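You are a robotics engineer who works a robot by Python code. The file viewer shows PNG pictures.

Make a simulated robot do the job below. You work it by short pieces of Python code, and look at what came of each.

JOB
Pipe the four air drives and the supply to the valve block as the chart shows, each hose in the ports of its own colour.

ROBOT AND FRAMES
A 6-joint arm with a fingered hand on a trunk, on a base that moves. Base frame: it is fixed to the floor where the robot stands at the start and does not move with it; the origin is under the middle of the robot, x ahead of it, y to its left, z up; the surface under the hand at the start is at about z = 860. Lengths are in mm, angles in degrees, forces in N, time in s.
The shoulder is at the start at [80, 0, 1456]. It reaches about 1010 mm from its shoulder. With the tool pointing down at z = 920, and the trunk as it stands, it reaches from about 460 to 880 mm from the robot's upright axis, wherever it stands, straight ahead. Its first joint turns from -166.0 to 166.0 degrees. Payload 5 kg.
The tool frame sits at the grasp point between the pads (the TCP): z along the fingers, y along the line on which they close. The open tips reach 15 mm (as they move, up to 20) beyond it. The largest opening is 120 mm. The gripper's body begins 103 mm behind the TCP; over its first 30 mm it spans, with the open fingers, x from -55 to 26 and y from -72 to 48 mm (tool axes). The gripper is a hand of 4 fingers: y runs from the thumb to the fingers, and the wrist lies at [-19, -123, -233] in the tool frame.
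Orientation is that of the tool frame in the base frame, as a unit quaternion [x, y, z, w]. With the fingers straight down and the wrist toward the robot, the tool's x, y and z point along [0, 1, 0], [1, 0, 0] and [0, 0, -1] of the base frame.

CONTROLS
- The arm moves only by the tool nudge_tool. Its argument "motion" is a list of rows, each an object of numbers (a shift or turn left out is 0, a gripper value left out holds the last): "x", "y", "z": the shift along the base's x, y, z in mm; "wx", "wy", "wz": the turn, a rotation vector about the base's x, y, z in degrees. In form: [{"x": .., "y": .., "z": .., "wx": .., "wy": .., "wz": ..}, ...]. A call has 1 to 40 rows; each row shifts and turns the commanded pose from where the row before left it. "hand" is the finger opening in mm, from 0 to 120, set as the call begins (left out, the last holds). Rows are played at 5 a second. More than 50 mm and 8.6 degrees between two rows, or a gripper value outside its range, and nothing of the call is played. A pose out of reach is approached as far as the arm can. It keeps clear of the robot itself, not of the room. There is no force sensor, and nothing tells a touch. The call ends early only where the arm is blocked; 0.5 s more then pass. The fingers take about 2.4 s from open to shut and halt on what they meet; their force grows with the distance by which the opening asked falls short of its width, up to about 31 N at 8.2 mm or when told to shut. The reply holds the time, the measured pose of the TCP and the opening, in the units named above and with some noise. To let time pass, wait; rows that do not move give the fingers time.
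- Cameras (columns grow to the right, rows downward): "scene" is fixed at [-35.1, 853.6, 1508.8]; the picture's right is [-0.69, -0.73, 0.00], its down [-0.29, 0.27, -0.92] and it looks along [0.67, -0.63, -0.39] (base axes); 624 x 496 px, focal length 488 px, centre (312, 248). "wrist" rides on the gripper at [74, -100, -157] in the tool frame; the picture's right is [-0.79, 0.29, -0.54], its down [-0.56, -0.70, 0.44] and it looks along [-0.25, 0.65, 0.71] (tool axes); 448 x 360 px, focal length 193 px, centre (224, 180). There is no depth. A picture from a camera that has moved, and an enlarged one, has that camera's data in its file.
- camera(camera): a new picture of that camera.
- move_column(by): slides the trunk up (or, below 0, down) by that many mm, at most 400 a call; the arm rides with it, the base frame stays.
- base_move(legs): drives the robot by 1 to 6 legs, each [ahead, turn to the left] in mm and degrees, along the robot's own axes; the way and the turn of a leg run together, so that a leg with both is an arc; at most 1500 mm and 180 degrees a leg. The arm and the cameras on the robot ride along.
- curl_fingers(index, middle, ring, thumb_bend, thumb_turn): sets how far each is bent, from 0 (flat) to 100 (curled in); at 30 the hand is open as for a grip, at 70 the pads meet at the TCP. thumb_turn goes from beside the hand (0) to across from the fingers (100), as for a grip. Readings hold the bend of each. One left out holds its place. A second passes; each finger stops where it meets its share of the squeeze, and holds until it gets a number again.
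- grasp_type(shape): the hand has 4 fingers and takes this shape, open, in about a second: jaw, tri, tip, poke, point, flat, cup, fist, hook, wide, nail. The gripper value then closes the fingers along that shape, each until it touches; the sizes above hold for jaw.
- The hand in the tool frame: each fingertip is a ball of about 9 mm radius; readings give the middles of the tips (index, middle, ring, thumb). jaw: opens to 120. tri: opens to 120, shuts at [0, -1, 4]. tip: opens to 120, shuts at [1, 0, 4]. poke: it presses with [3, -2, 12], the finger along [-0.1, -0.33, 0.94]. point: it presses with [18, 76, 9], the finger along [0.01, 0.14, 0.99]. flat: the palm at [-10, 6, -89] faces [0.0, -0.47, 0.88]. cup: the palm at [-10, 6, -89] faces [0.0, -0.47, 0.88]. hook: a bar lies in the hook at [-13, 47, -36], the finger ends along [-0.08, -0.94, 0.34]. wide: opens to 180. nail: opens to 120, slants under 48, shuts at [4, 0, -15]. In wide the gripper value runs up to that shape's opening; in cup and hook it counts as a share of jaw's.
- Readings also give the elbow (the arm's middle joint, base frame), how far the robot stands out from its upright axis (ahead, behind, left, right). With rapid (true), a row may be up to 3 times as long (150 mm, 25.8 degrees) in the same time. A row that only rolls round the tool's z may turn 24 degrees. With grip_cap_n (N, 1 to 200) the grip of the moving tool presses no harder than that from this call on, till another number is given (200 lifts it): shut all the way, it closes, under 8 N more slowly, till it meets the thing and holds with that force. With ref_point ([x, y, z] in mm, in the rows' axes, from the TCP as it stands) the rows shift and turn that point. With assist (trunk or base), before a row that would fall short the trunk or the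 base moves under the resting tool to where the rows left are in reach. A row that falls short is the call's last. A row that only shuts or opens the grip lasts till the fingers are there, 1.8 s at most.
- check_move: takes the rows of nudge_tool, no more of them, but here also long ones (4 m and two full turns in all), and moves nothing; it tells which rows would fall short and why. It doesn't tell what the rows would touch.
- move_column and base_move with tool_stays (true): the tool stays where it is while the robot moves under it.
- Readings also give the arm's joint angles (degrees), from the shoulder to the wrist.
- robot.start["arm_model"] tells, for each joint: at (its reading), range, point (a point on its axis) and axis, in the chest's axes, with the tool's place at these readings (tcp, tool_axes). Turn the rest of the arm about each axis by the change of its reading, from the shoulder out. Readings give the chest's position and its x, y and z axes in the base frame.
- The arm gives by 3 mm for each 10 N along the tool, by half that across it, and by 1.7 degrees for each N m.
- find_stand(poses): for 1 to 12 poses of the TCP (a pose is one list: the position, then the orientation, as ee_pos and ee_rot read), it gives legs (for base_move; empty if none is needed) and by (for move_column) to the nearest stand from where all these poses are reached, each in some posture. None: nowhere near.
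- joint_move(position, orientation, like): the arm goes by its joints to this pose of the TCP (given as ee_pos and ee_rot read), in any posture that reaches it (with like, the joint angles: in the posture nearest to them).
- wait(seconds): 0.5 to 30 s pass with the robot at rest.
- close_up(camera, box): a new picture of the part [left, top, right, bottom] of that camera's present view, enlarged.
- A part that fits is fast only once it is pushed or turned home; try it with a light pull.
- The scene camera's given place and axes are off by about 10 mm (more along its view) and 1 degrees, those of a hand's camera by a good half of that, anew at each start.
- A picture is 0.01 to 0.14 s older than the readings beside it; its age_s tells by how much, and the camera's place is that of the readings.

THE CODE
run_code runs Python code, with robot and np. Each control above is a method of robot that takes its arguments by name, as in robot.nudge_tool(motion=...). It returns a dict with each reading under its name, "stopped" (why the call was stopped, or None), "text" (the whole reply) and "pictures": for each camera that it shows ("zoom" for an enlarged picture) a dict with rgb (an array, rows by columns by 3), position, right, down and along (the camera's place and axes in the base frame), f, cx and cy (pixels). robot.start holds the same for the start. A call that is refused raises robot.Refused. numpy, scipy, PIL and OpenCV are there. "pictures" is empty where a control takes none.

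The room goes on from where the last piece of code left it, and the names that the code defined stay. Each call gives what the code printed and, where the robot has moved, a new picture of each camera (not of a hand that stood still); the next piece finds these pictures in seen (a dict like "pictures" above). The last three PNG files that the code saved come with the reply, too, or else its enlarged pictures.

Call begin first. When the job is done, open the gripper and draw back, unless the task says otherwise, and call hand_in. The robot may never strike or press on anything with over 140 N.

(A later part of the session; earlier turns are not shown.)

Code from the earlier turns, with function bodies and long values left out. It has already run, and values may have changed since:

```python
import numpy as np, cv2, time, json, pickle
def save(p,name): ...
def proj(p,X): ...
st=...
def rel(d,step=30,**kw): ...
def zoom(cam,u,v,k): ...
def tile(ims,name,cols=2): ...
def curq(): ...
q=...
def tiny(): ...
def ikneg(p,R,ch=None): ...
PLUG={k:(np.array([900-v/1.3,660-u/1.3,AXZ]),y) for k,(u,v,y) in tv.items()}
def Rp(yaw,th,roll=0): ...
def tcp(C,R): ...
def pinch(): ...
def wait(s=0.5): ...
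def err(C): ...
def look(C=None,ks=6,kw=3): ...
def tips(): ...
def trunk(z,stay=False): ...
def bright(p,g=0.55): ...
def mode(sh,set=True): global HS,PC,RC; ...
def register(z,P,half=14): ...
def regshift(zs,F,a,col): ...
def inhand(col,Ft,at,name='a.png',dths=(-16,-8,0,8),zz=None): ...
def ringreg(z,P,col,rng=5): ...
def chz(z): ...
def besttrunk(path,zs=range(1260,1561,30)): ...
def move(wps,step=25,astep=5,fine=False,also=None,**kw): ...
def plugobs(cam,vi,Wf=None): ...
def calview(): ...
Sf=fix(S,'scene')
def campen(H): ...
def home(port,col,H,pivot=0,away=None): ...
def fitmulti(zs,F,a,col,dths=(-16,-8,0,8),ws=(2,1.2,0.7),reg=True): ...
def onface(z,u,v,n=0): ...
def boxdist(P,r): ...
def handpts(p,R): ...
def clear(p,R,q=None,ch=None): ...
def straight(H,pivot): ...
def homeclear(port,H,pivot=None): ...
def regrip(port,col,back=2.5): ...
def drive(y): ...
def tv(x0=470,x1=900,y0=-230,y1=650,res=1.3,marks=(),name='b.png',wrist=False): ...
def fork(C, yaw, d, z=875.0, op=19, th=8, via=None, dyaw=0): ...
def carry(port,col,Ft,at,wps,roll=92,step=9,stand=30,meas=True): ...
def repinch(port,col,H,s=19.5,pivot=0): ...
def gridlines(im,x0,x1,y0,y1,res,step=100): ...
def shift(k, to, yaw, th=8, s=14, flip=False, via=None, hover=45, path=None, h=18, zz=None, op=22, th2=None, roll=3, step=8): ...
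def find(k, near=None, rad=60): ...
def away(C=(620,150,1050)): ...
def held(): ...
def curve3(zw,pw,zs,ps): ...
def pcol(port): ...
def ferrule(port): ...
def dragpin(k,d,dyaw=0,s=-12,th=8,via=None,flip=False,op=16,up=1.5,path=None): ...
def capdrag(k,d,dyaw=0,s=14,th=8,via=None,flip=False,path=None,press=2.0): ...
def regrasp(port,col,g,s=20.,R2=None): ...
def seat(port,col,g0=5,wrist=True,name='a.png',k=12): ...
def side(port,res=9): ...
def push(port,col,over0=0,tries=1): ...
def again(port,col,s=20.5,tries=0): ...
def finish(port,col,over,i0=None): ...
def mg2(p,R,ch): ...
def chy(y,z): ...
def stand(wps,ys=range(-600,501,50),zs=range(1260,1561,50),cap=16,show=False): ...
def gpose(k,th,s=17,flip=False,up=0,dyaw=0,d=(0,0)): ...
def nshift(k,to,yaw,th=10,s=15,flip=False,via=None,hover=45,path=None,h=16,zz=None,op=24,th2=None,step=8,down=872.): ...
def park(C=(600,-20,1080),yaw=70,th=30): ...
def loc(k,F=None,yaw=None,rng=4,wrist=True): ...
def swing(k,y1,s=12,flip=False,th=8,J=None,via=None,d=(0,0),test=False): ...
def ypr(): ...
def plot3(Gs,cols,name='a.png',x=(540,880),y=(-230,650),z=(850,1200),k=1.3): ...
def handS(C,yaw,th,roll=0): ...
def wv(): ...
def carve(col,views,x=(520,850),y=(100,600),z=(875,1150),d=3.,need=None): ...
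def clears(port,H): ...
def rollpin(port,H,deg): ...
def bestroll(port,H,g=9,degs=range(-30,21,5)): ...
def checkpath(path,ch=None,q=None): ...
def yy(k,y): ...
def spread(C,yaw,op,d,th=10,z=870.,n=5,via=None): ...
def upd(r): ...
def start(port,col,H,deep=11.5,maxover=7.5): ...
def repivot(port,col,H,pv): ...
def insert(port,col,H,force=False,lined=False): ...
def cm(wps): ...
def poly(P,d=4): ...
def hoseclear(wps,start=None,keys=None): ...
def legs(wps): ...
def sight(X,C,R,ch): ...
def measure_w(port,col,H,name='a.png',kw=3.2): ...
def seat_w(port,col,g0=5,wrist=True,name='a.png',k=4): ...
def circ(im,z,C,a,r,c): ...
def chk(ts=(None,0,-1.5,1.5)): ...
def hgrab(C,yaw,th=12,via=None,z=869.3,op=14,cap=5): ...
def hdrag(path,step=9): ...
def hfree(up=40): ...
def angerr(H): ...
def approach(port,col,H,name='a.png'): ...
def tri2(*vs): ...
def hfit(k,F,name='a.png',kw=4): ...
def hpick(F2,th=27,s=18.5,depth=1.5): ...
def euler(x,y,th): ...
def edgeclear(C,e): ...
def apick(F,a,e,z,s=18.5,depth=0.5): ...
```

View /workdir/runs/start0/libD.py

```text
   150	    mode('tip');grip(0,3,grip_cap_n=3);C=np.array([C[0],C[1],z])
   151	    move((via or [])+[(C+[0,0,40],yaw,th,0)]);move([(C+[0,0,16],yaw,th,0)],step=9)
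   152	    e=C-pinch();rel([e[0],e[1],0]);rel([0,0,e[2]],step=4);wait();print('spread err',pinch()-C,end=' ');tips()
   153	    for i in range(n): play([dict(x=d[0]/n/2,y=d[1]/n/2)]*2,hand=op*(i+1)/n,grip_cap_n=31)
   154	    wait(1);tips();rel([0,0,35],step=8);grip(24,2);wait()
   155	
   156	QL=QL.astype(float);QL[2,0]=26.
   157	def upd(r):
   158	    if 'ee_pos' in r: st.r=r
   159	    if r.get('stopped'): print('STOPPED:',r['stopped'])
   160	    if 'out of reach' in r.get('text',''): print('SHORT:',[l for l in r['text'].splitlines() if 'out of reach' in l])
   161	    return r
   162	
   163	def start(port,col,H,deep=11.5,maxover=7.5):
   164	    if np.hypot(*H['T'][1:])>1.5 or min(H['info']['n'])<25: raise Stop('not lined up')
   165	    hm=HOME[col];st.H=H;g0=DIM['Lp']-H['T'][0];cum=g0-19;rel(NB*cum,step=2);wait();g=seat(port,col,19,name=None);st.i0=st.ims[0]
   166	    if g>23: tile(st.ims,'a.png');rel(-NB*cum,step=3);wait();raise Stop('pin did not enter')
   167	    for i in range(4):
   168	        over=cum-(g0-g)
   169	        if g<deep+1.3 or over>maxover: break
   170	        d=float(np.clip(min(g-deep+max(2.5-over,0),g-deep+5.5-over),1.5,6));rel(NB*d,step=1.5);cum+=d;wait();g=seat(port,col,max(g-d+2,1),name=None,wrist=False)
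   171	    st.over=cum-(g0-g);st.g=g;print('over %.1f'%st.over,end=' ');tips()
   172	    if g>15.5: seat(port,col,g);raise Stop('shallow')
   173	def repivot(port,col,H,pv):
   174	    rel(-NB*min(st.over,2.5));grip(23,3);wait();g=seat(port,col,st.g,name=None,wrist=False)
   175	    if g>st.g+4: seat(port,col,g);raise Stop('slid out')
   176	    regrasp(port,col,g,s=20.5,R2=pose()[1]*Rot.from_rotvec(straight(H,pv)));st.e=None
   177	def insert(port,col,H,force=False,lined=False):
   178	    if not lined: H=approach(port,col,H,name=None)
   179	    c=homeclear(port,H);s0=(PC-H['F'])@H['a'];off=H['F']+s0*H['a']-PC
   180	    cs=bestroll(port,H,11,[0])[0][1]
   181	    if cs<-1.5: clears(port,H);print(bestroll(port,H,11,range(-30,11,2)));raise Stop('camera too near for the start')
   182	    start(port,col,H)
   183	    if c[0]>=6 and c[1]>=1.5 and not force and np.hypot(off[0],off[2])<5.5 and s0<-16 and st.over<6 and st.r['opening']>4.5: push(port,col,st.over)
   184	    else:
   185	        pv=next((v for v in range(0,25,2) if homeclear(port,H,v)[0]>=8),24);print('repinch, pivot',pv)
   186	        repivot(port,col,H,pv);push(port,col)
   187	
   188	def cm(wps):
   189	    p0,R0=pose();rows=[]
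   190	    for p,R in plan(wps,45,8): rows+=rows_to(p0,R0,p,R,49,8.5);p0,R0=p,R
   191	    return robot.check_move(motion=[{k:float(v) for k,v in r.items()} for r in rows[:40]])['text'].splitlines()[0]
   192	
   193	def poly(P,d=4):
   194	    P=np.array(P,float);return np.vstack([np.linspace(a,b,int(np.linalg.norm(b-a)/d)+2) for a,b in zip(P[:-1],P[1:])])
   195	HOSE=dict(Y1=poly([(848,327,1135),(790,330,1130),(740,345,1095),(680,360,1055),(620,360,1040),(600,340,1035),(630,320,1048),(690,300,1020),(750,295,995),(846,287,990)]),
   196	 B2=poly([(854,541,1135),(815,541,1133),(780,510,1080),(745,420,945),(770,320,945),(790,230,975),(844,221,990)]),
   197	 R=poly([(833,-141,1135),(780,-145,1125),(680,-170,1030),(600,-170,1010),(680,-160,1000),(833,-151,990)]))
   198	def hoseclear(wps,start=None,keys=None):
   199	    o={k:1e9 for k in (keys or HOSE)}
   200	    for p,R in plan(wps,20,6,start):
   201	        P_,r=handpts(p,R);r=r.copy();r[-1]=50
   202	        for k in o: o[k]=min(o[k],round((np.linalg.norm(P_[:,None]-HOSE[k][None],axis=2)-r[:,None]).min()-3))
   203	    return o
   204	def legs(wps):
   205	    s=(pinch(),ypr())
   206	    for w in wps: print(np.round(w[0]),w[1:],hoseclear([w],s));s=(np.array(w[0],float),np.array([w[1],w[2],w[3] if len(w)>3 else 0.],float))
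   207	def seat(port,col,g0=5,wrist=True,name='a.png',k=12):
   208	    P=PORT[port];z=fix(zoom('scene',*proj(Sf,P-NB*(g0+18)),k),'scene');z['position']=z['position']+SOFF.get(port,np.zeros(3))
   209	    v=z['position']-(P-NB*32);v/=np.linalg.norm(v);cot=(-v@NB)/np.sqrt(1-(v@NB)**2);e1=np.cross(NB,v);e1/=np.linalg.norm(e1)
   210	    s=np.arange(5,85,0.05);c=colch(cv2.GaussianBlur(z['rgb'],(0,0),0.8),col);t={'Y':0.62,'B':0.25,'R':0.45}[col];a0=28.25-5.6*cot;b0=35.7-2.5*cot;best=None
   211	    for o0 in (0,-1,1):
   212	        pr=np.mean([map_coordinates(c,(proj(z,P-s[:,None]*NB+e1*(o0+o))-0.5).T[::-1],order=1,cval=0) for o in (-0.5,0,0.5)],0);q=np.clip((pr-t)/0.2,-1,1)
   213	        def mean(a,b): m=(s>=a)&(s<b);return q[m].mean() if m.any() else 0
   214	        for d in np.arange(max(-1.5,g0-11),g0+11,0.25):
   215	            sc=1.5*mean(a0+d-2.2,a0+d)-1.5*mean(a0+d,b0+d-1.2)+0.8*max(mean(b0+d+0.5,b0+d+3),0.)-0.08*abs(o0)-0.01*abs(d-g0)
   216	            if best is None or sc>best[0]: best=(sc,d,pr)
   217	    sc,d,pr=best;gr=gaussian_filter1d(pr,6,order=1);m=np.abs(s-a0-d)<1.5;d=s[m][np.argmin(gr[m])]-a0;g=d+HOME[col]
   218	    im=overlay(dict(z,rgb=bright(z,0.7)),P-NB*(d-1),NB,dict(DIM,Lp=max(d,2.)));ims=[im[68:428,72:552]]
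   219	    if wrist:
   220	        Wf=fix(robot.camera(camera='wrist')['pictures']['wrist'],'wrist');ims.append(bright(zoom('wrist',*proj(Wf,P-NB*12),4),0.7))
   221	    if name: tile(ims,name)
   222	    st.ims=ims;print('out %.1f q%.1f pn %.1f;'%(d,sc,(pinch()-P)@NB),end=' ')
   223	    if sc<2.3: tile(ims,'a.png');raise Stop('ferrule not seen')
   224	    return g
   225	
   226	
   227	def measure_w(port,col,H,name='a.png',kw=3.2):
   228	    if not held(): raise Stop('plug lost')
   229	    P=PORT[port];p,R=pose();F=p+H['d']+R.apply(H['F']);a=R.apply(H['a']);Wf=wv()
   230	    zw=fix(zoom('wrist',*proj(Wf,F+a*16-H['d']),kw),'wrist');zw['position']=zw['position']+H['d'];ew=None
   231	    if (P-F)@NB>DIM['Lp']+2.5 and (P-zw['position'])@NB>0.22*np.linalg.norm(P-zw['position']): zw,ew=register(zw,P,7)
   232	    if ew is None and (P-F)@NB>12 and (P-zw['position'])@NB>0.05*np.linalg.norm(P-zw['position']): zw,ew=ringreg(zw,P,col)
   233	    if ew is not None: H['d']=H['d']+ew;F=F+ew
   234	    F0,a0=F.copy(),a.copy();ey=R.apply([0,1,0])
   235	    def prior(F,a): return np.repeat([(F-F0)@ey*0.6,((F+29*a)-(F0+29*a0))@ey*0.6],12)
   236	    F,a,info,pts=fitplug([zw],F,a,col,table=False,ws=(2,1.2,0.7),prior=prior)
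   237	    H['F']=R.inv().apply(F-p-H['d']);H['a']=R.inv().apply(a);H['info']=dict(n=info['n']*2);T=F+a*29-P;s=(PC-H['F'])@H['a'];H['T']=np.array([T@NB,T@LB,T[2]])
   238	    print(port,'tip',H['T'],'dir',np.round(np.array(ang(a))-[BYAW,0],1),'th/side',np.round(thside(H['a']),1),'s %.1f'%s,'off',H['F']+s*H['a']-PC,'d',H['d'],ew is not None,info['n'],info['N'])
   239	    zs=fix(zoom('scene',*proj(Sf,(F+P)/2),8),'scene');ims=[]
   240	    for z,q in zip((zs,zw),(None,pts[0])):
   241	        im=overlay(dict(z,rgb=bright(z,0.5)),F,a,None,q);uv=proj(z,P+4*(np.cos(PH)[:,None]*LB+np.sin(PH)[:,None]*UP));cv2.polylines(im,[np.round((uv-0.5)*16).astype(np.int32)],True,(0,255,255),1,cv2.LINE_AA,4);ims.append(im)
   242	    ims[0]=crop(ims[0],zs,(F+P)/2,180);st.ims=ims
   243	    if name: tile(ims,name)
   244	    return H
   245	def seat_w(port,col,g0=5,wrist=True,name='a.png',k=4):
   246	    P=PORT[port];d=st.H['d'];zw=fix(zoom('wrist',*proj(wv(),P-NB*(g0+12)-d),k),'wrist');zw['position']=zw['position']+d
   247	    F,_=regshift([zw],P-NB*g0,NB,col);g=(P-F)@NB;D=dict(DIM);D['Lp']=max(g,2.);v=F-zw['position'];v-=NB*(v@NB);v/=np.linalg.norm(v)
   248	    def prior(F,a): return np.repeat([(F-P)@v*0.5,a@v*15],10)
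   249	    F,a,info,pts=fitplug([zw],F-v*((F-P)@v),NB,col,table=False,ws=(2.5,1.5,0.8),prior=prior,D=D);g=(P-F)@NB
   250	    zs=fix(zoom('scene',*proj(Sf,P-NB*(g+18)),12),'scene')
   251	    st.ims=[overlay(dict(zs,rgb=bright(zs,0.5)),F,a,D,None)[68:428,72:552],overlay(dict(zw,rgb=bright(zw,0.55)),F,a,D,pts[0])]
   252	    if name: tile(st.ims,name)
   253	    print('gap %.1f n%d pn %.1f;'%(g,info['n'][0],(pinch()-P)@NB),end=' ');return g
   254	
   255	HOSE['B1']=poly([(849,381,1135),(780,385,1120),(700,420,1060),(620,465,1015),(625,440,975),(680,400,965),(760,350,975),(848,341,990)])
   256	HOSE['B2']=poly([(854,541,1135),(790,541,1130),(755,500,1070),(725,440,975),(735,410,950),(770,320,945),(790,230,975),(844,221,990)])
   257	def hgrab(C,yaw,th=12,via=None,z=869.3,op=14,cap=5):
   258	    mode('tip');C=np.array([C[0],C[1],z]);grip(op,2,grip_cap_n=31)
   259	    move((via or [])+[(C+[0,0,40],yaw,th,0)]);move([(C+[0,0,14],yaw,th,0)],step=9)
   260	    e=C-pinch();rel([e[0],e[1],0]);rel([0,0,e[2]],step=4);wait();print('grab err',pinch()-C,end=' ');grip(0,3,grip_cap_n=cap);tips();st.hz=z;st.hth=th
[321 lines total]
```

```python
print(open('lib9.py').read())
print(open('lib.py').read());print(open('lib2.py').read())
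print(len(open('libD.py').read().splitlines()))
tv(470,900,-230,650,1.3,name='b.png')
save(robot.camera(camera='scene')['pictures']['scene']['rgb'],'a.png')
```

```text
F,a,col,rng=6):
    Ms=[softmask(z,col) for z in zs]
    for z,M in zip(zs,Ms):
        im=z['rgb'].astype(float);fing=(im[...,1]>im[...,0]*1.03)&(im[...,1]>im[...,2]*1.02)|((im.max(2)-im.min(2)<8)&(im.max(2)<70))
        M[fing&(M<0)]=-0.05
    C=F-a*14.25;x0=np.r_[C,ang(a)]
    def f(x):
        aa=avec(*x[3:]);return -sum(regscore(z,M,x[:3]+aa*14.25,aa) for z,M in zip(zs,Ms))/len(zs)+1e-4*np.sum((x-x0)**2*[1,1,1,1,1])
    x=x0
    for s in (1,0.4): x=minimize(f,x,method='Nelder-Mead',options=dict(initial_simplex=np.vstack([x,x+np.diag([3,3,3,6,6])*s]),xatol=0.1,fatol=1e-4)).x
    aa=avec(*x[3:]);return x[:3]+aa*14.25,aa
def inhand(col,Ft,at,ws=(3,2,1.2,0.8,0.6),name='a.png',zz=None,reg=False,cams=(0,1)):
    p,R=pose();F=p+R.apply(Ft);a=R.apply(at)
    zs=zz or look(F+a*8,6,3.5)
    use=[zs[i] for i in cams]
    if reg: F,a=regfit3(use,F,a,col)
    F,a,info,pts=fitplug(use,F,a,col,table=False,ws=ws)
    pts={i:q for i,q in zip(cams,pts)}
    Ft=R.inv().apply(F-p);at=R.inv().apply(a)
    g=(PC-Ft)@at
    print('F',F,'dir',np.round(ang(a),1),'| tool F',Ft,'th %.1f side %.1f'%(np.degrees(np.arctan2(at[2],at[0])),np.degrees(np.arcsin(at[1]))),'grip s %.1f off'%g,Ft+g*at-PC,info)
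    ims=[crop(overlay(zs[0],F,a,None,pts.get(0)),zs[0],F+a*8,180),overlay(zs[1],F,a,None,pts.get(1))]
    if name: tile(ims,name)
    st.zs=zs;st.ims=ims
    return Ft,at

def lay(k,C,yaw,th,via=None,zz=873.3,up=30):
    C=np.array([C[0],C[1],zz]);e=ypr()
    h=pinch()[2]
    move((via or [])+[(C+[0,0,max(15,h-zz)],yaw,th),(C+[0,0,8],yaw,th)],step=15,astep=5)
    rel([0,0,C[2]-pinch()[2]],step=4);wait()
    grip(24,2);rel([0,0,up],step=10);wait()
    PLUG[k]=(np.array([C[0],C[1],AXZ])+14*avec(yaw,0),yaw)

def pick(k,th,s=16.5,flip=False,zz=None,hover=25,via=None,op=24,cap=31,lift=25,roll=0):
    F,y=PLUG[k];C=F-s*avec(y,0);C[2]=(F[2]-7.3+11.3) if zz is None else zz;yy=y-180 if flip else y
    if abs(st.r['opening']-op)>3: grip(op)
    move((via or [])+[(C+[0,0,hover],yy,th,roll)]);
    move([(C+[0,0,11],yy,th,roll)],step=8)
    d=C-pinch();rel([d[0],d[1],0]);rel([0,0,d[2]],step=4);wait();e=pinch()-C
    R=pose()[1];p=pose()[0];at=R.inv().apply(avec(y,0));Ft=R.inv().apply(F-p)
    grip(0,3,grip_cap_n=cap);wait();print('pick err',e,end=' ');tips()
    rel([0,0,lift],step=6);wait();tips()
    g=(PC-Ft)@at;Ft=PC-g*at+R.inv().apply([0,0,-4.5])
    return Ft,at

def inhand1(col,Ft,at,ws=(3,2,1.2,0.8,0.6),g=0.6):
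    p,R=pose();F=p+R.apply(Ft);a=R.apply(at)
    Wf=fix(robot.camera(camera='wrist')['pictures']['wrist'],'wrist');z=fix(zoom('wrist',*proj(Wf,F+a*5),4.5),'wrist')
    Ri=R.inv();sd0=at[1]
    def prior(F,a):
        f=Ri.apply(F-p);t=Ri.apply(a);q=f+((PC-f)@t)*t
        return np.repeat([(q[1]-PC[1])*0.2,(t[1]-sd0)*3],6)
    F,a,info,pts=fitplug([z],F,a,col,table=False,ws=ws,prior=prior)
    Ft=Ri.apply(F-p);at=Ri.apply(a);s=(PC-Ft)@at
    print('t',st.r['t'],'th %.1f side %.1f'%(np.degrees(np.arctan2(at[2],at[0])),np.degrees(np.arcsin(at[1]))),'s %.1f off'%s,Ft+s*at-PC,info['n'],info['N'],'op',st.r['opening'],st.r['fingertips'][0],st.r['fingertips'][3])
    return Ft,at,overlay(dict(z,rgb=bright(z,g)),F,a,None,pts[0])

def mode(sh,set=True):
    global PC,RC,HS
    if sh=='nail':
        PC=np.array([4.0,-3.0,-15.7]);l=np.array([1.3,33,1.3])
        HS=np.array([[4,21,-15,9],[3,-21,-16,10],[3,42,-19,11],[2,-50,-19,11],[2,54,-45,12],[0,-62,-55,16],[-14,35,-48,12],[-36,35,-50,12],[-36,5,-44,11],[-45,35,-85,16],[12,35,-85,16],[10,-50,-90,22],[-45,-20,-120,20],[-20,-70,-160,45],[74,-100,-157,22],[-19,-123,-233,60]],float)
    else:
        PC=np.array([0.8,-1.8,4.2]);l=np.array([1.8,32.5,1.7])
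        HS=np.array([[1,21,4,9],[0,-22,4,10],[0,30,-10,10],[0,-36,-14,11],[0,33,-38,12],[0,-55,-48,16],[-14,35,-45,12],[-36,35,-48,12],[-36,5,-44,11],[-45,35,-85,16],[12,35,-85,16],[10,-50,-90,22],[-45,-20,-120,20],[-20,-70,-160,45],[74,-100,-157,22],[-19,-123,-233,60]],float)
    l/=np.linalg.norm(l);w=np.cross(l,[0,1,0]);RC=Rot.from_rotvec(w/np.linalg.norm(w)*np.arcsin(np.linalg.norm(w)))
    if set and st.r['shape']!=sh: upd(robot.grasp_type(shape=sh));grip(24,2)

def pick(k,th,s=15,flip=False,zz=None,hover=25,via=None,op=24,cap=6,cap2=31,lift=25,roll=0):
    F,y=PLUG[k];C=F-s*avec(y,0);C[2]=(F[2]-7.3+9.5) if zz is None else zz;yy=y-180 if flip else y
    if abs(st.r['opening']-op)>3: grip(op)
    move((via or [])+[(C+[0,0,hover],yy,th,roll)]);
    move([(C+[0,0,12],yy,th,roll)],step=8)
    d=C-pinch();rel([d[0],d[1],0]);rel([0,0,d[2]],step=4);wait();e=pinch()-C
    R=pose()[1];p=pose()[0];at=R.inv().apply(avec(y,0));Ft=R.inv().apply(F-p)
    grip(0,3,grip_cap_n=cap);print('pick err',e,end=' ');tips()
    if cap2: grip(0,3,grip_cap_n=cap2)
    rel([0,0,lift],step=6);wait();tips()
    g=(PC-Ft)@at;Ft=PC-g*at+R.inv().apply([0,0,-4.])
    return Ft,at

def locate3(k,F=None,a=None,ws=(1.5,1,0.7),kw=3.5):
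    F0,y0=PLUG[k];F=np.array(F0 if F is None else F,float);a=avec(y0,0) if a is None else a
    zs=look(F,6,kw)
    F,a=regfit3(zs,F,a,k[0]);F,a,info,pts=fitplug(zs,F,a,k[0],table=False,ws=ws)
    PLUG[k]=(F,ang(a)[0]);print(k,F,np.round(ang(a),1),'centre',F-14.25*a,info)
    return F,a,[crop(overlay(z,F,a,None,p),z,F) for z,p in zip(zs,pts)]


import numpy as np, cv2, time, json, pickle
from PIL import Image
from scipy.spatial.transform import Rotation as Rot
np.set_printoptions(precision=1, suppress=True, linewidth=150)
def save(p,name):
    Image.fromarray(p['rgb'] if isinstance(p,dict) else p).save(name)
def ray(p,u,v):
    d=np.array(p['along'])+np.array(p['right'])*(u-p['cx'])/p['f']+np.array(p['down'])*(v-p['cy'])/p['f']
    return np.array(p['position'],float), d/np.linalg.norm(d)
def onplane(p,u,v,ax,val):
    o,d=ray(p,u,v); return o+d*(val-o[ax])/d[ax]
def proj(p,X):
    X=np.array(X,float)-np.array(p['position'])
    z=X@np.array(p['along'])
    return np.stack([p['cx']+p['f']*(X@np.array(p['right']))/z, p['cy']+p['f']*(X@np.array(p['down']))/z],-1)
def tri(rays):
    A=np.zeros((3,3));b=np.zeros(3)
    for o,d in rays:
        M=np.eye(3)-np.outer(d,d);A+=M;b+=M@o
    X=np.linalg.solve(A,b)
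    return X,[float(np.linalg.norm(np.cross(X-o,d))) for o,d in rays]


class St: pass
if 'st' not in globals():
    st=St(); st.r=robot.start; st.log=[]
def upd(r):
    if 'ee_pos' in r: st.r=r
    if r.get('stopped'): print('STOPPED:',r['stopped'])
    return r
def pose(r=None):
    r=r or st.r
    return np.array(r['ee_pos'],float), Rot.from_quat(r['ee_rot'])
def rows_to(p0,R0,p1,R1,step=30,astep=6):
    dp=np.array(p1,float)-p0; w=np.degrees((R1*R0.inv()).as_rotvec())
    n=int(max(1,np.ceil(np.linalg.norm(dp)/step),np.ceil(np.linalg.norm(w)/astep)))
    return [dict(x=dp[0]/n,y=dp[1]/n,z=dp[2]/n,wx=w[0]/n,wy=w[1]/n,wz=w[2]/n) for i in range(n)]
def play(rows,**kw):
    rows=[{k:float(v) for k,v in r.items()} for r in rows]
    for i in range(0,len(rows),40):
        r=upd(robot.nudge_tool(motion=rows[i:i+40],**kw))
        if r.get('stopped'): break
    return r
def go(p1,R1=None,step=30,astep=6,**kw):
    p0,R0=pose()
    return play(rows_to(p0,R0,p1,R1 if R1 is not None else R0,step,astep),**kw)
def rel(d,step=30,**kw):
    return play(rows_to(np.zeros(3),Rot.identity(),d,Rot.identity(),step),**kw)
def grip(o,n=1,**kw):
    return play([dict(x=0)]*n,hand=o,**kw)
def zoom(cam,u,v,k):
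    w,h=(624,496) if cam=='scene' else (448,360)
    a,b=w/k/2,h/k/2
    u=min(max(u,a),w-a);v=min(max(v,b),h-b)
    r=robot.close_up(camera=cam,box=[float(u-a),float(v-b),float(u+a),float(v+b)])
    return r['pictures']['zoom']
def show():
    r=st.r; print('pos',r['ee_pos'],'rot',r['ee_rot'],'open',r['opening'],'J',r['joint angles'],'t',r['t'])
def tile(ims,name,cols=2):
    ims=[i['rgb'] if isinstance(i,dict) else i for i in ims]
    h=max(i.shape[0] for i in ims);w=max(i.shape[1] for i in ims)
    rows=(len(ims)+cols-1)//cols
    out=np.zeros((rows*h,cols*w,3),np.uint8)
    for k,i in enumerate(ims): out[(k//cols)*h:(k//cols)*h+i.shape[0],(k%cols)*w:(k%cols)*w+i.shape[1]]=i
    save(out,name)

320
at 2385 s; pictures: b.png, a.png
```

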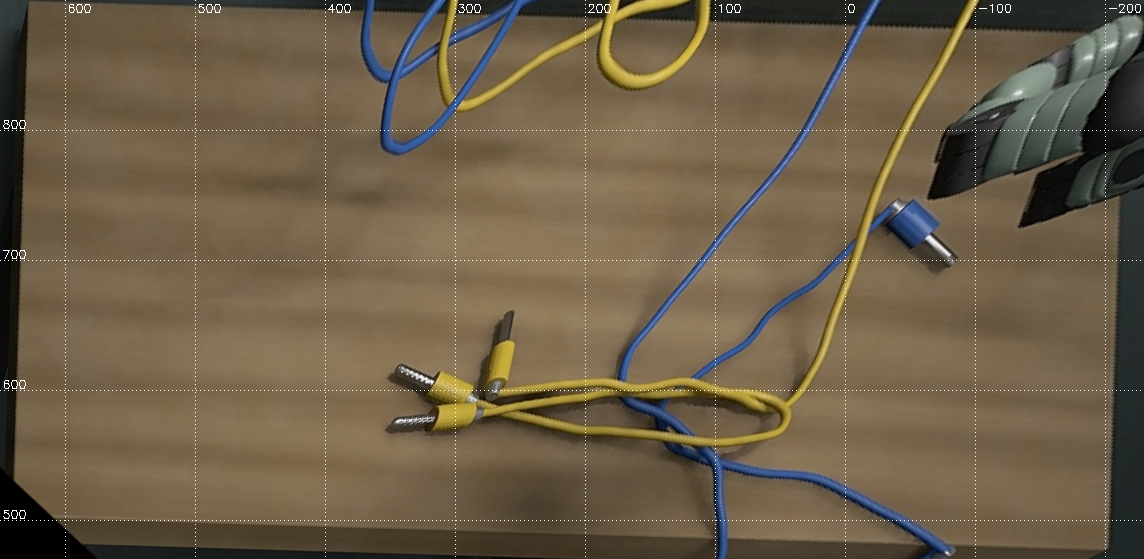

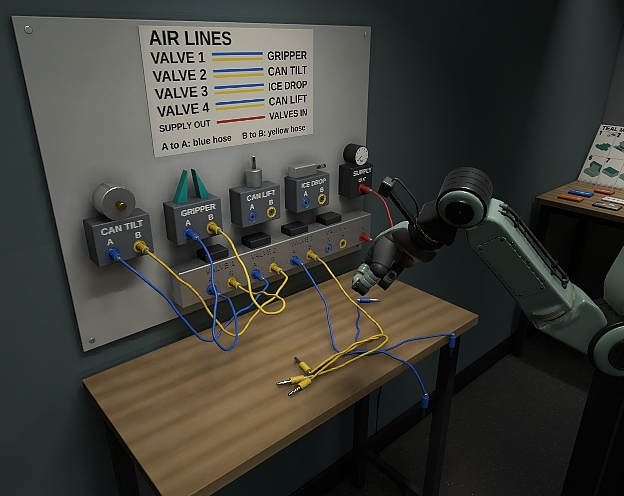

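View /workdir/runs/start0/libD.py

```text
   256	HOSE['B2']=poly([(854,541,1135),(790,541,1130),(755,500,1070),(725,440,975),(735,410,950),(770,320,945),(790,230,975),(844,221,990)])
   257	def hgrab(C,yaw,th=12,via=None,z=869.3,op=14,cap=5):
   258	    mode('tip');C=np.array([C[0],C[1],z]);grip(op,2,grip_cap_n=31)
   259	    move((via or [])+[(C+[0,0,40],yaw,th,0)]);move([(C+[0,0,14],yaw,th,0)],step=9)
   260	    e=C-pinch();rel([e[0],e[1],0]);rel([0,0,e[2]],step=4);wait();print('grab err',pinch()-C,end=' ');grip(0,3,grip_cap_n=cap);tips();st.hz=z;st.hth=th
   261	def hdrag(path,step=9):
   262	    z=pinch()[2]-0.6;move([([q[0],q[1],z],q[2],st.hth,0) for q in path],step=step,astep=4);tips()
   263	def hfree(up=40): grip(16,2);rel([0,0,up],step=8);wait()
   264	
   265	def angerr(H): return float(np.degrees(np.arccos(np.clip(pose()[1].apply(H['a'])@NB,-1,1))))
   266	def approach(port,col,H,name='a.png'):
   267	    if H['T'][0]<-16: align(port,H,14);H=measure(port,col,H,dths=(-4,0,4),name=None,quiet=True)
   268	    if H['T'][0]<-5: align(port,H,3.5);H=measure(port,col,H,dths=(0,),name=None)
   269	    for i in range(4):
   270	        e=np.hypot(*H['T'][1:]);an=angerr(H)
   271	        if an<2.2 and (e<0.85 and i>0 or e<0.5): break
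   272	        align(port,H,2.5,rot=an>=1.8);H=measure(port,col,H,dths=(0,),name=None)
   273	    print('clear',homeclear(port,H))
   274	    if name: tile(st.ims,name)
   275	    return H
   276	
   277	DN=np.array([0.001,0,-1.])
   278	def hfit(k,F,name='a.png',kw=4):
   279	    zs=look(np.array(F,float)+[0,0,8],9,kw);best=None
   280	    for d in ([0,0,0],[8,0,0],[-8,0,0],[0,8,0],[0,-8,0],[0,0,8],[0,0,-8]):
   281	        G,_=regshift(zs,np.array(F,float)+d,DN,k[0]);sc=sum(regscore(z,z['M'],G,DN) for z in zs)
   282	        if best is None or sc>best[0]: best=(sc,G)
   283	    F2,a2,info,pts=fitplug(zs,best[1],avec(0,-88),k[0],table=False,ws=(1.5,1,0.7));print(k,F2,np.round(a2,2).tolist(),info['n'],info['N'],round(best[0],2))
   284	    if name: tile([crop(overlay(dict(zs[0],rgb=bright(zs[0],0.6)),F2,a2,None,pts[0]),zs[0],F2,180),overlay(dict(zs[1],rgb=bright(zs[1],0.6)),F2,a2,None,pts[1])],name)
   285	    return F2,a2
   286	def hpick(F2,th=27,s=18.5,depth=1.5):
   287	    C=F2+[-depth,0,s];grip(24,2)
   288	    rel(C+[-13,0,0]-pinch(),step=8);wait();d=C-pinch();rel([0,d[1],d[2]]);rel([d[0],0,0],step=3);wait();print('err',pinch()-C,end=' ')
   289	    p,R=pose();at=R.inv().apply([0,0,-1.]);Ft=R.inv().apply(F2-p)
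   290	    grip(0,3,grip_cap_n=6);tips();grip(0,3,grip_cap_n=31);rel([-5,0,8],step=4);wait();tips()
   291	    if not held(): raise Stop('missed')
   292	    return Ft,at
   293	
   294	def euler(x,y,th):
   295	    x=x/np.linalg.norm(x);y=np.array(y,float);y=y-x*(x@y);y/=np.linalg.norm(y);z=np.cross(x,y);t=np.radians(th)
   296	    M=np.array([np.cos(t)*x-np.sin(t)*z,y,np.cos(t)*z+np.sin(t)*x]).T
   297	    roll=np.degrees(np.arcsin(-y[2]));yaw=np.degrees(np.arctan2(y[0],-y[1]))%360
   298	    M2=(Rot.from_euler('z',yaw,degrees=True)*Rot.from_euler('x',roll,degrees=True)).inv().as_matrix()@M
   299	    return (yaw,np.degrees(np.arctan2(M2[0,2],M2[0,0])),roll),z
   300	def edgeclear(C,e):
   301	    R=Rp(*e);P_,r=handpts(tcp(C,R),R);d=np.stack([486.5+0.031*P_[:,1]-P_[:,0],P_[:,2]-860,-210-P_[:,1]],1)
   302	    return (np.where((d>0).any(1),np.linalg.norm(np.clip(d,0,None),axis=1),d.max(1))-r).round()
   303	def apick(F,a,e,z,s=18.5,depth=0.5):
   304	    C=F-s*a-z*depth;grip(24,2)
   305	    move([(C-z*14,*e)],step=8,astep=3);d=C-pinch();rel(d-z*(d@z));rel(z*(d@z),step=3);wait();print('err',pinch()-C,end=' ')
   306	    p,R=pose();at=R.inv().apply(a);Ft=PC+s*at+R.inv().apply(z*2.5)
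   307	    grip(0,3,grip_cap_n=6);tips();grip(0,3,grip_cap_n=31);wait();tips()
   308	    if not held(): raise Stop('missed')
   309	    return Ft,at
   310	
   311	def finish(port,col,over,i0=None):
   312	    g1=st.g;st.n_again=0
   313	    rel(-NB*6.5,step=3);grip(0,3,grip_cap_n=5);rel(-NB*float(np.clip(over-6.5,0,4)+3.5),step=2);wait();g=seat(port,col,1,name=None,wrist=False)
   314	    if g>max(g1+0.7,HOME[col]+1.0) and g>g1+1.2: seat(port,col,max(g,1));raise Stop('came out on the light pull')
   315	    grip(getattr(st,"rop",28),3,grip_cap_n=31)
   316	    R=pose()[1];up=R.apply([0,0,-1]);up-=NB*(up@NB);up/=np.linalg.norm(up)
   317	    rel(-NB*4+up*25,step=5);wait();sv=side(port)
   318	    rel(-NB*28+[0,0,40],step=10);wait();g=seat(port,col,1,name=None,wrist=False);tile([st.ims[0][30:336,40:455],sv],'a.png')
   319	    if g<HOME[col]+2.3: DONE.append(port);print('DONE',DONE)
   320	    else: raise Stop('check the seat')
[321 lines total]
```

```python
a=zoom('scene',*proj(Sf,[570,110,865]),6);b=zoom('scene',*proj(Sf,[590,280,865]),6)
tile([bright(a,0.8),bright(b,0.8)],'a.png')
c=zoom('scene',*proj(Sf,[480,0,800]),4);d=zoom('scene',*proj(Sf,[780,-100,1030]),4)
tile([bright(c,0.7),bright(d,0.7)],'b.png')
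print(PLUG.keys());print(st.r['chest position'],st.r['robot x, y, heading'],curq())
```

```text
dict_keys(['Y1a', 'Y1b', 'Y2a', 'Y2b', 'Y3a', 'Y3b', 'Y4a', 'Y4b', 'B1a', 'B1b', 'B2a', 'B2b', 'B3a', 'B3b', 'B4a', 'B4b', 'R1a', 'R1b'])
[72.6, -98.2, 1469.5] [76.7, -97.7, 87.4] [  44.8    6.7  130.8  -26.9 -104.5   94. ]
at 2385 s; pictures: a.png, b.png
```

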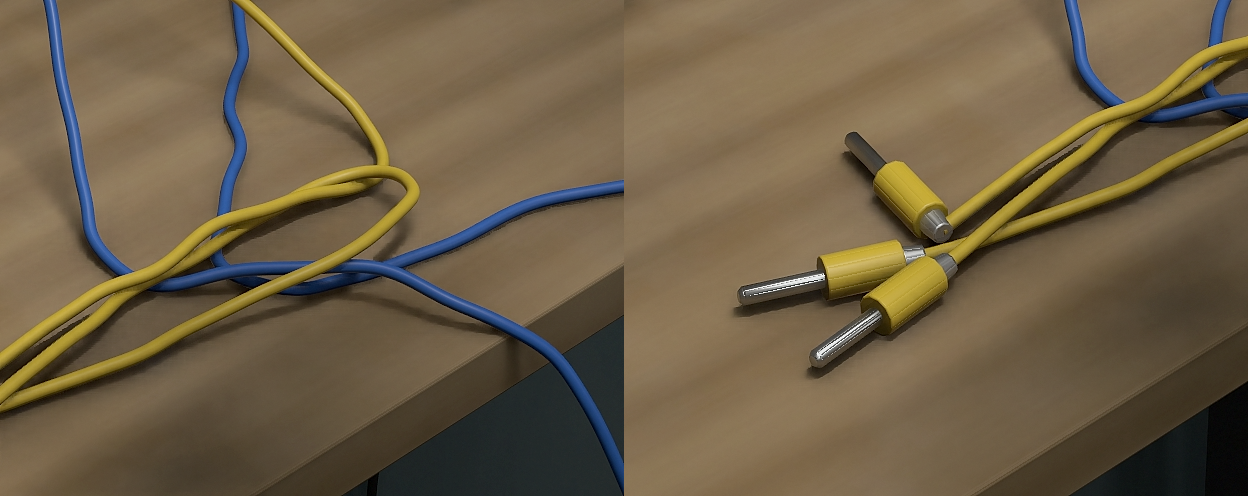

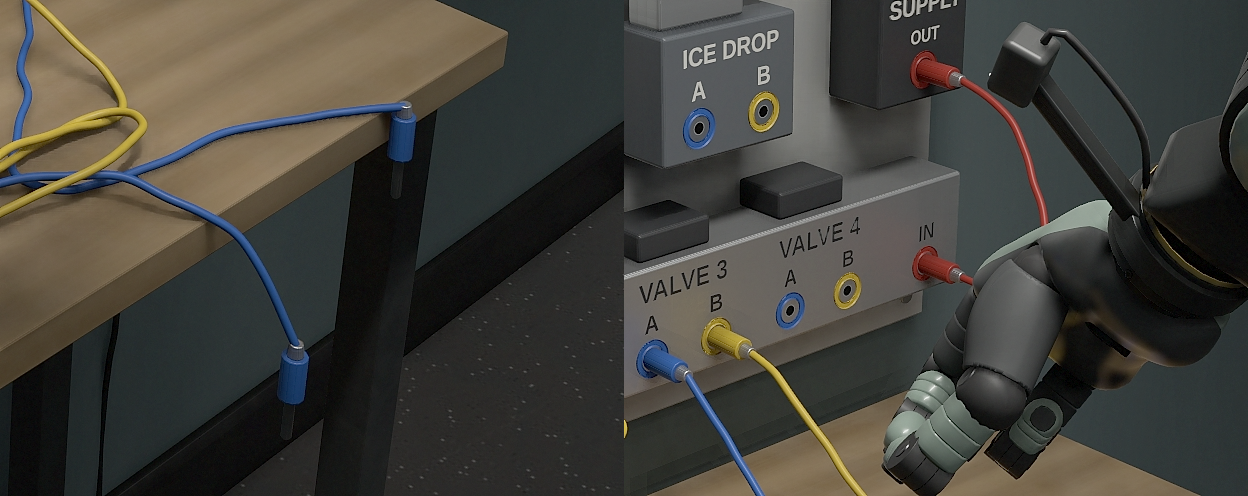

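```python
tiny();mode('nail')
C=np.array([475,-77,841.])
print(stand([(C+[-50,0,5],178,-64,0),(C,178,-64,0),(C+[0,0,35],178,-40,0)],ys=range(-650,0,50),show=True))
print(stand([(C+[0,-100,45],178,-40,0),(C+[0,-200,60],178,-20,0)],ys=range(-650,0,50),show=True))
print(stand([([420,-40,1020],110,20,0),([400,-77,950],178,-30,0)],ys=range(-650,0,50),show=True))
print(stand([([490,260,1110],45,38,15),([440,60,1060],80,30,0)],ys=range(-650,0,50),show=True))
```

```text
[(-650, 1360, 51), (-600, 1410, 51), (-550, 1460, 53), (-500, 1510, 48), (-450, 1460, 43), (-400, 1460, 40), (-350, 1410, 30), (-300, 1410, 26), (-250, 1360, 21), (-200, 1410, 11)]
(-250, 1360, 21.9)
[(-650, 1510, 51), (-600, 1560, 55), (-550, 1560, 50), (-500, 1560, 45), (-450, 1560, 40), (-400, 1560, 29), (-350, 1560, 18), (-300, 1560, 7)]
(-350, 1560, np.float64(18.4))
[(-650, 1560, 53), (-600, 1560, 52), (-550, 1560, 45), (-500, 1560, 39), (-450, 1560, 34), (-400, 1560, 30), (-350, 1560, 27), (-300, 1560, 25), (-250, 1560, 24), (-200, 1560, 20), (-150, 1560, 5)]
(-200, 1560, np.float64(20.6))
[(-550, 1310, 7), (-500, 1460, 23), (-450, 1560, 29), (-400, 1560, 29), (-350, 1560, 26), (-300, 1560, 24), (-250, 1560, 21), (-200, 1560, 18), (-150, 1560, 17), (-100, 1560, 17), (-50, 1560, 17), (-98, 1560, 17)]
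(-98, 1560, 17.1)
at 2385 s; pictures: t.png
```

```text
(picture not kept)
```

```python
tiny()
move([([430,80,1060],80,30,0)],step=35,astep=7)
drive(-480)
trunk(1490,True)
move([([400,-20,1000],120,10,0),([385,-77,930],178,-35,0)],step=35,astep=7)
move([(C+[-50,0,5],178,-64,0)],step=20,astep=5)
err(C+[-50,0,5])
F2,a2=hfit('B3b',[475,-77,820])
```

```text
trunk 1530 margin 11.0
base [56.5, -474.7, 1527.6] 87.3 None
Traceback (most recent call last):
  File "code250", line 6, in <module>
    move([(C+[-50,0,5],178,-64,0)],step=20,astep=5)
    ~~~~^^^^^^^^^^^^^^^^^^^^^^^^^^^^^^^^^^^^^^^^^^^
Stop: path not ok {'m': 35.6, 'j': 42.9, 'cz': 37, 'cx': 413, 'q': array([ 44.2, -14.1, 111.4,   6.7, -42.9, -59.7])}
at 2404 s; pictures: scene, wrist, t.png
```

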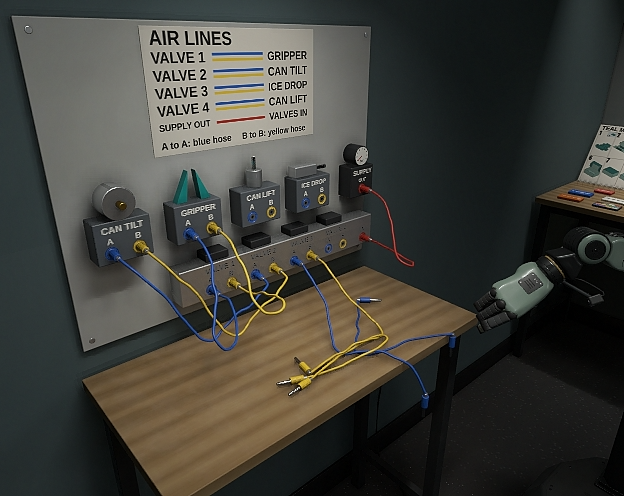

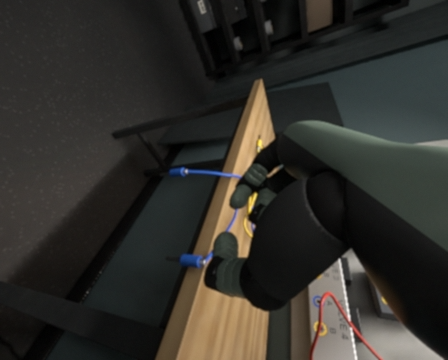

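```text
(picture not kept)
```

```python
tiny()
print(curq(),ypr(),pinch())
for by in (-475,-540,-600):
  for z in (1360,1410,1460,1510):
    print(by,z,[ (None if (q:=ikneg(tcp(c,Rp(*e)),Rp(*e),chy(by,z))) is None else np.round(q[3:]).tolist()) for c,e in [([385,-77,930],(178,-35,0)),(C+[-50,0,5],(178,-64,0)),(C,(178,-64,0)),(C+[0,-100,45],(178,-40,0))]])
```

```text
[ 45.4 -13.  114.5   9.9 -50.5 -59.1] [177.6 -35.   -0.2] [384.7 -77.6 931.8]
-475 1360 [[8.0, -74.0, -55.0], [-17.0, -26.0, -53.0], [-2.0, -25.0, -70.0], [27.0, -67.0, -82.0]]
-475 1410 [[9.0, -65.0, -57.0], [-24.0, -18.0, -45.0], [-2.0, -16.0, -69.0], [29.0, -59.0, -87.0]]
-475 1460 [[9.0, -56.0, -58.0], [-42.0, -11.0, -27.0], [-5.0, -8.0, -66.0], [32.0, -52.0, -92.0]]
-475 1510 [[10.0, -47.0, -60.0], [-93.0, -7.0, 25.0], [-149.0, -1.0, 78.0], [36.0, -45.0, -98.0]]
-540 1360 [[2.0, -73.0, -49.0], [-30.0, -30.0, -40.0], [-18.0, -26.0, -52.0], [18.0, -63.0, -72.0]]
-540 1410 [[2.0, -64.0, -49.0], [-40.0, -23.0, -29.0], [-26.0, -19.0, -43.0], [20.0, -55.0, -76.0]]
-540 1460 [[2.0, -56.0, -49.0], [-58.0, -17.0, -10.0], [-45.0, -11.0, -24.0], [23.0, -47.0, -80.0]]
-540 1510 [[2.0, -47.0, -50.0], [-88.0, -14.0, 22.0], [-99.0, -8.0, 31.0], [26.0, -40.0, -85.0]]
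-600 1360 [[-3.0, -72.0, -44.0], [-38.0, -32.0, -32.0], [-29.0, -28.0, -40.0], [11.0, -61.0, -65.0]]
-600 1410 [[-3.0, -63.0, -43.0], [-48.0, -26.0, -20.0], [-40.0, -21.0, -29.0], [13.0, -53.0, -67.0]]
-600 1460 [[-3.0, -55.0, -43.0], [-64.0, -21.0, -2.0], [-61.0, -15.0, -6.0], [14.0, -45.0, -69.0]]
-600 1510 [[-4.0, -47.0, -42.0], [-90.0, -19.0, 25.0], [-101.0, -13.0, 35.0], [17.0, -37.0, -73.0]]
at 2404 s; pictures: t.png
```

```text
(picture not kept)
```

```python
tiny()
trunk(1380,True)
move([(C+[-50,0,5],178,-64,0)],step=15,astep=4)
err(C+[-50,0,5])
F2,a2=hfit('B3b',[475,-77,820])
```

```text
pinch [423.5 -74.6 845.9] err [-1.5  2.4 -0.1] ypr [178.  -64.    0.1] chest z 1380.2 J [ 39.3 -16.3 109.2 -20.  -22.9 -50.1]
B3b [476.8 -82.2 826.8] [-0.01, -0.01, -1.0] [78, 48] [78, 59] 1.0
at 2409 s; pictures: scene, wrist, t.png, a.png
```

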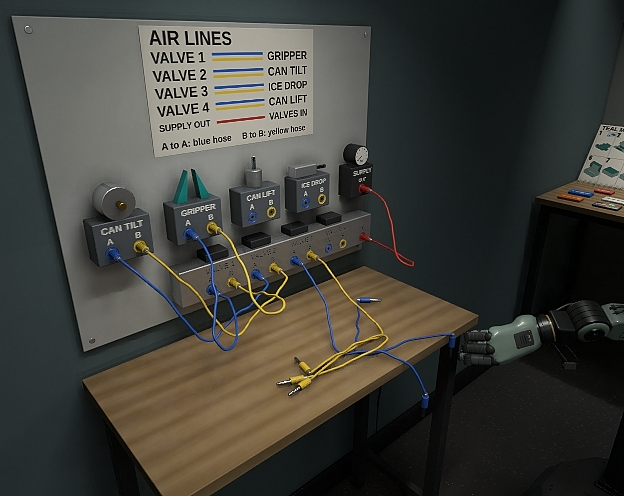

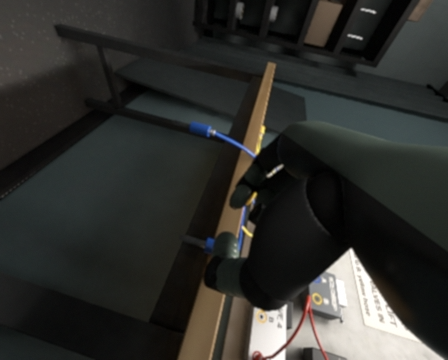

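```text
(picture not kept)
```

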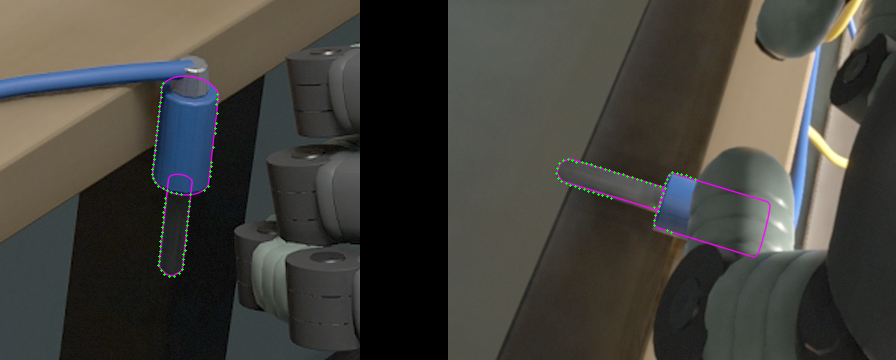

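```python
tiny()
Ft,at=hpick(F2)
zs=look(None,7,3.5);tile([bright(zs[0],0.7),bright(zs[1],0.7)],'a.png')
```

```text
err [-1.8  1.1 -1.5] open 9.5 idx [5.7, 11.4, -15.9] thumb [3.2, -18.4, -16.6]
open 6.6 idx [5.0, 11.3, -14.3] thumb [3.5, -15.7, -16.3]
at 2418 s; pictures: scene, wrist, t.png, a.png
```

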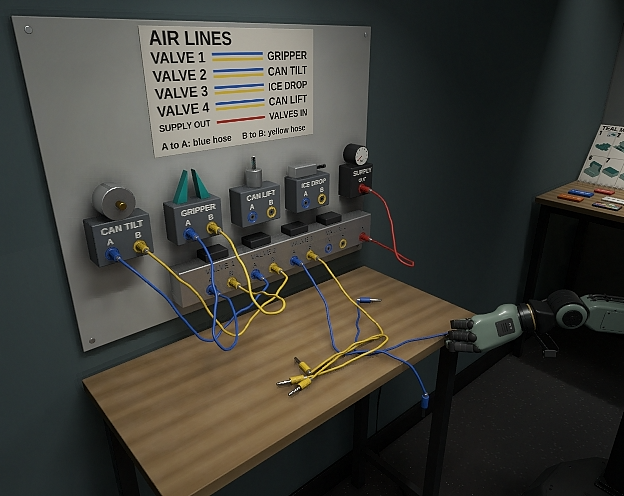

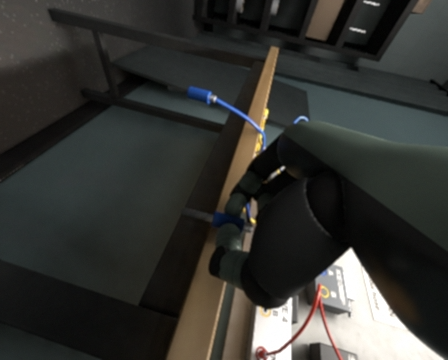

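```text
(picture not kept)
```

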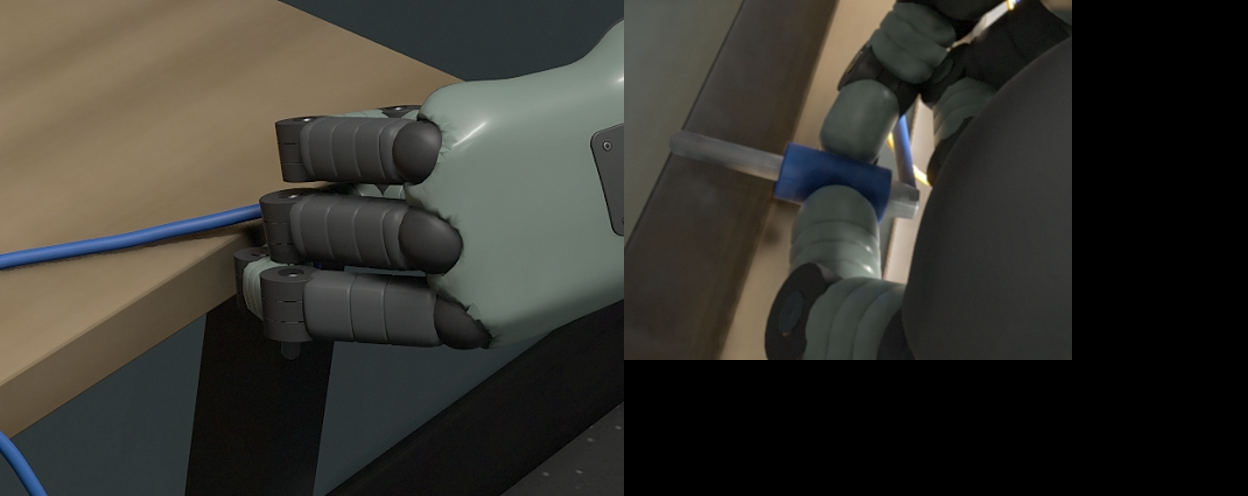

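```python
p=pinch();print(p,ypr())
move([([468,-100,862],178,-60,0),([468,-160,868],178,-55,0)],step=8,astep=3);tips()
tv(440,860,-260,400,1.5,name='b.png')
```

```text
[470.  -83.  851.9] [178. -64.  -0.]
Traceback (most recent call last):
  File "code254", line 2, in <module>
    move([([468,-100,862],178,-60,0),([468,-160,868],178,-55,0)],step=8,astep=3);tips()
    ~~~~^^^^^^^^^^^^^^^^^^^^^^^^^^^^^^^^^^^^^^^^^^^^^^^^^^^^^^^^^^^^^^^^^^^^^^^^
Stop: path not ok {'m': 29.9, 'j': 3.6, 'cz': -8, 'cx': 357, 'q': array([ 62.6, -16.1, 117.1,  25.4, -40. , -92.3])}
at 2418 s; pictures: none, as the robot has not moved
```

```python
rel([-10,-10,6],step=5);wait()
move([([456,-110,864],178,-60,0),([456,-165,870],178,-55,0)],step=8,astep=3);tips()
tv(440,860,-260,400,1.5,name='b.png')
```

```text
open 6.5 idx [5.0, 11.3, -14.3] thumb [4.1, -16.4, -17.3]
at 2423 s; pictures: scene, wrist, b.png
```

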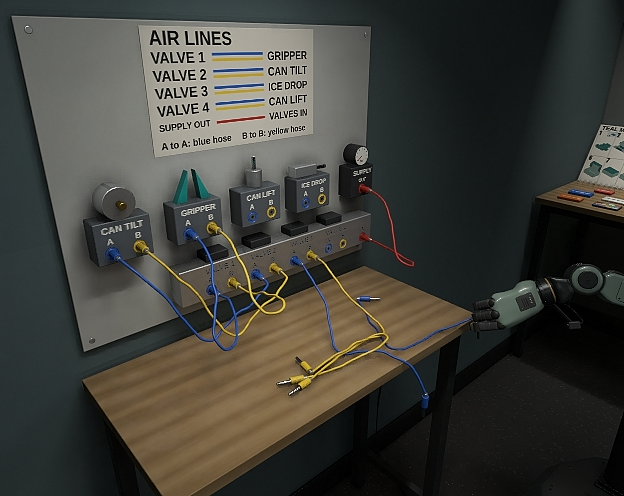

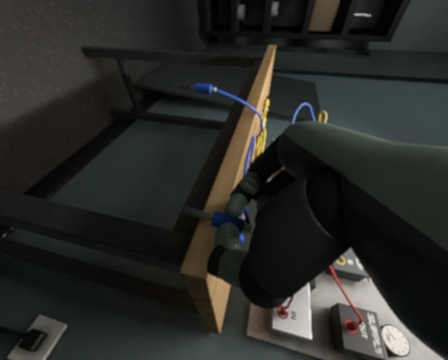

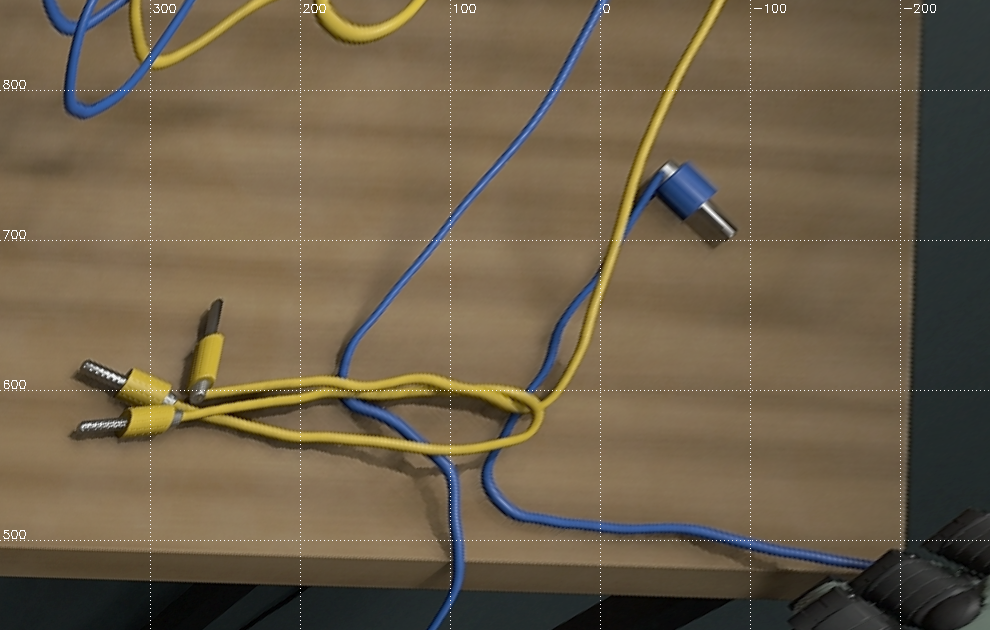

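```python
print(stand([([420,-260,880],178,-45,0),([380,-320,890],178,-30,0)],ys=range(-650,-300,50),show=True))
move([([430,-250,880],178,-50,0)],step=9,astep=3);tips()
tv(440,860,-260,400,1.5,name='b.png')
```

```text
[(-650, 1560, 47), (-600, 1560, 45), (-550, 1560, 44), (-500, 1560, 41), (-450, 1460, 22), (-400, 1460, 6), (-473, 1510, 31)]
(-474, 1510, np.float64(31.2))
open 6.5 idx [5.0, 11.3, -14.3] thumb [4.1, -16.4, -17.3]
at 2426 s; pictures: scene, wrist, b.png
```

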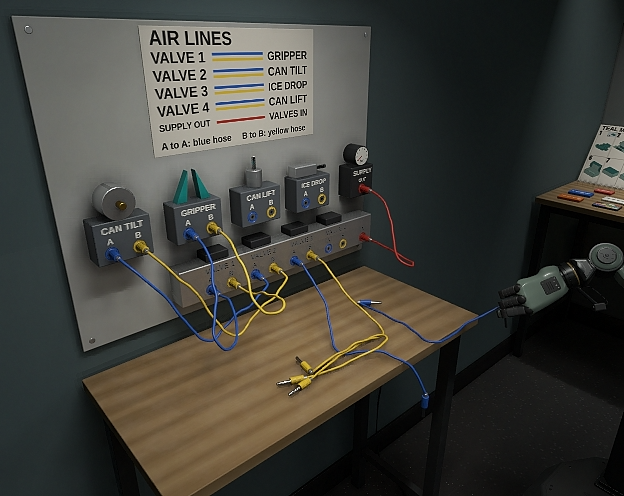

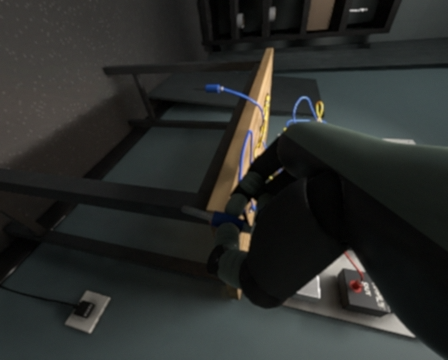

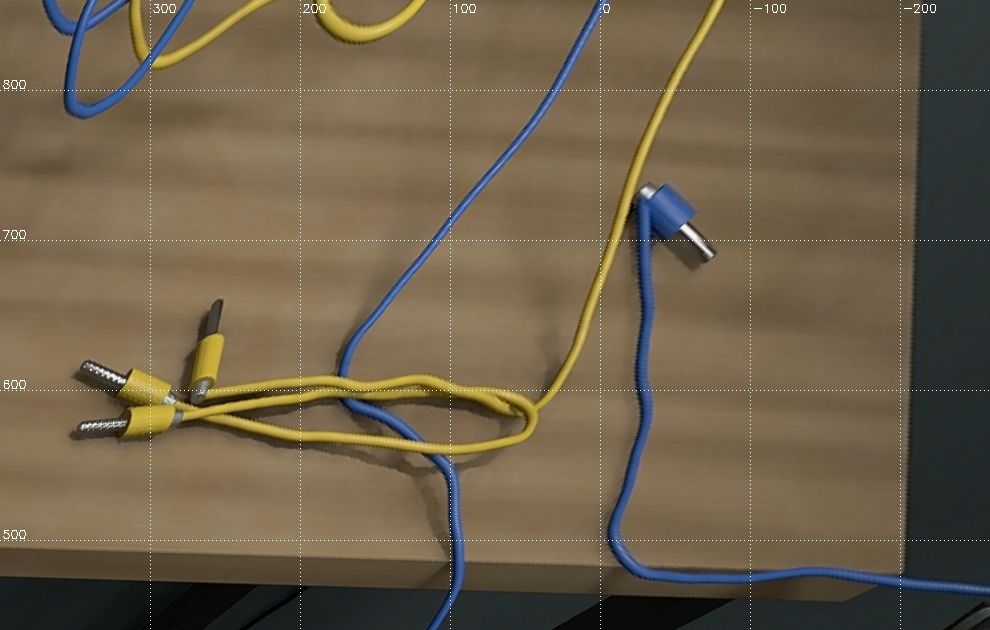

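```python
wps=[([420,-240,930],178,-25,0),([410,-210,990],170,10,0),([400,-170,1010],130,26,0),([410,-120,1020],80,26,0)]
print(stand(wps,ys=range(-650,0,50),show=True))
move(wps[:2],step=10,astep=3);tips()
tv(440,860,-260,400,1.5,name='b.png')
```

```text
[(-650, 1560, 34), (-600, 1560, 30), (-550, 1560, 25), (-500, 1560, 21), (-450, 1560, 16), (-400, 1560, 12), (-350, 1560, 7), (-300, 1560, 2), (-473, 1560, 19)]
(-474, 1560, 19.1)
trunk 1560 margin 19.1
open 6.9 idx [5.0, 11.3, -14.3] thumb [4.1, -16.4, -17.3]
at 2435 s; pictures: scene, wrist, b.png
```

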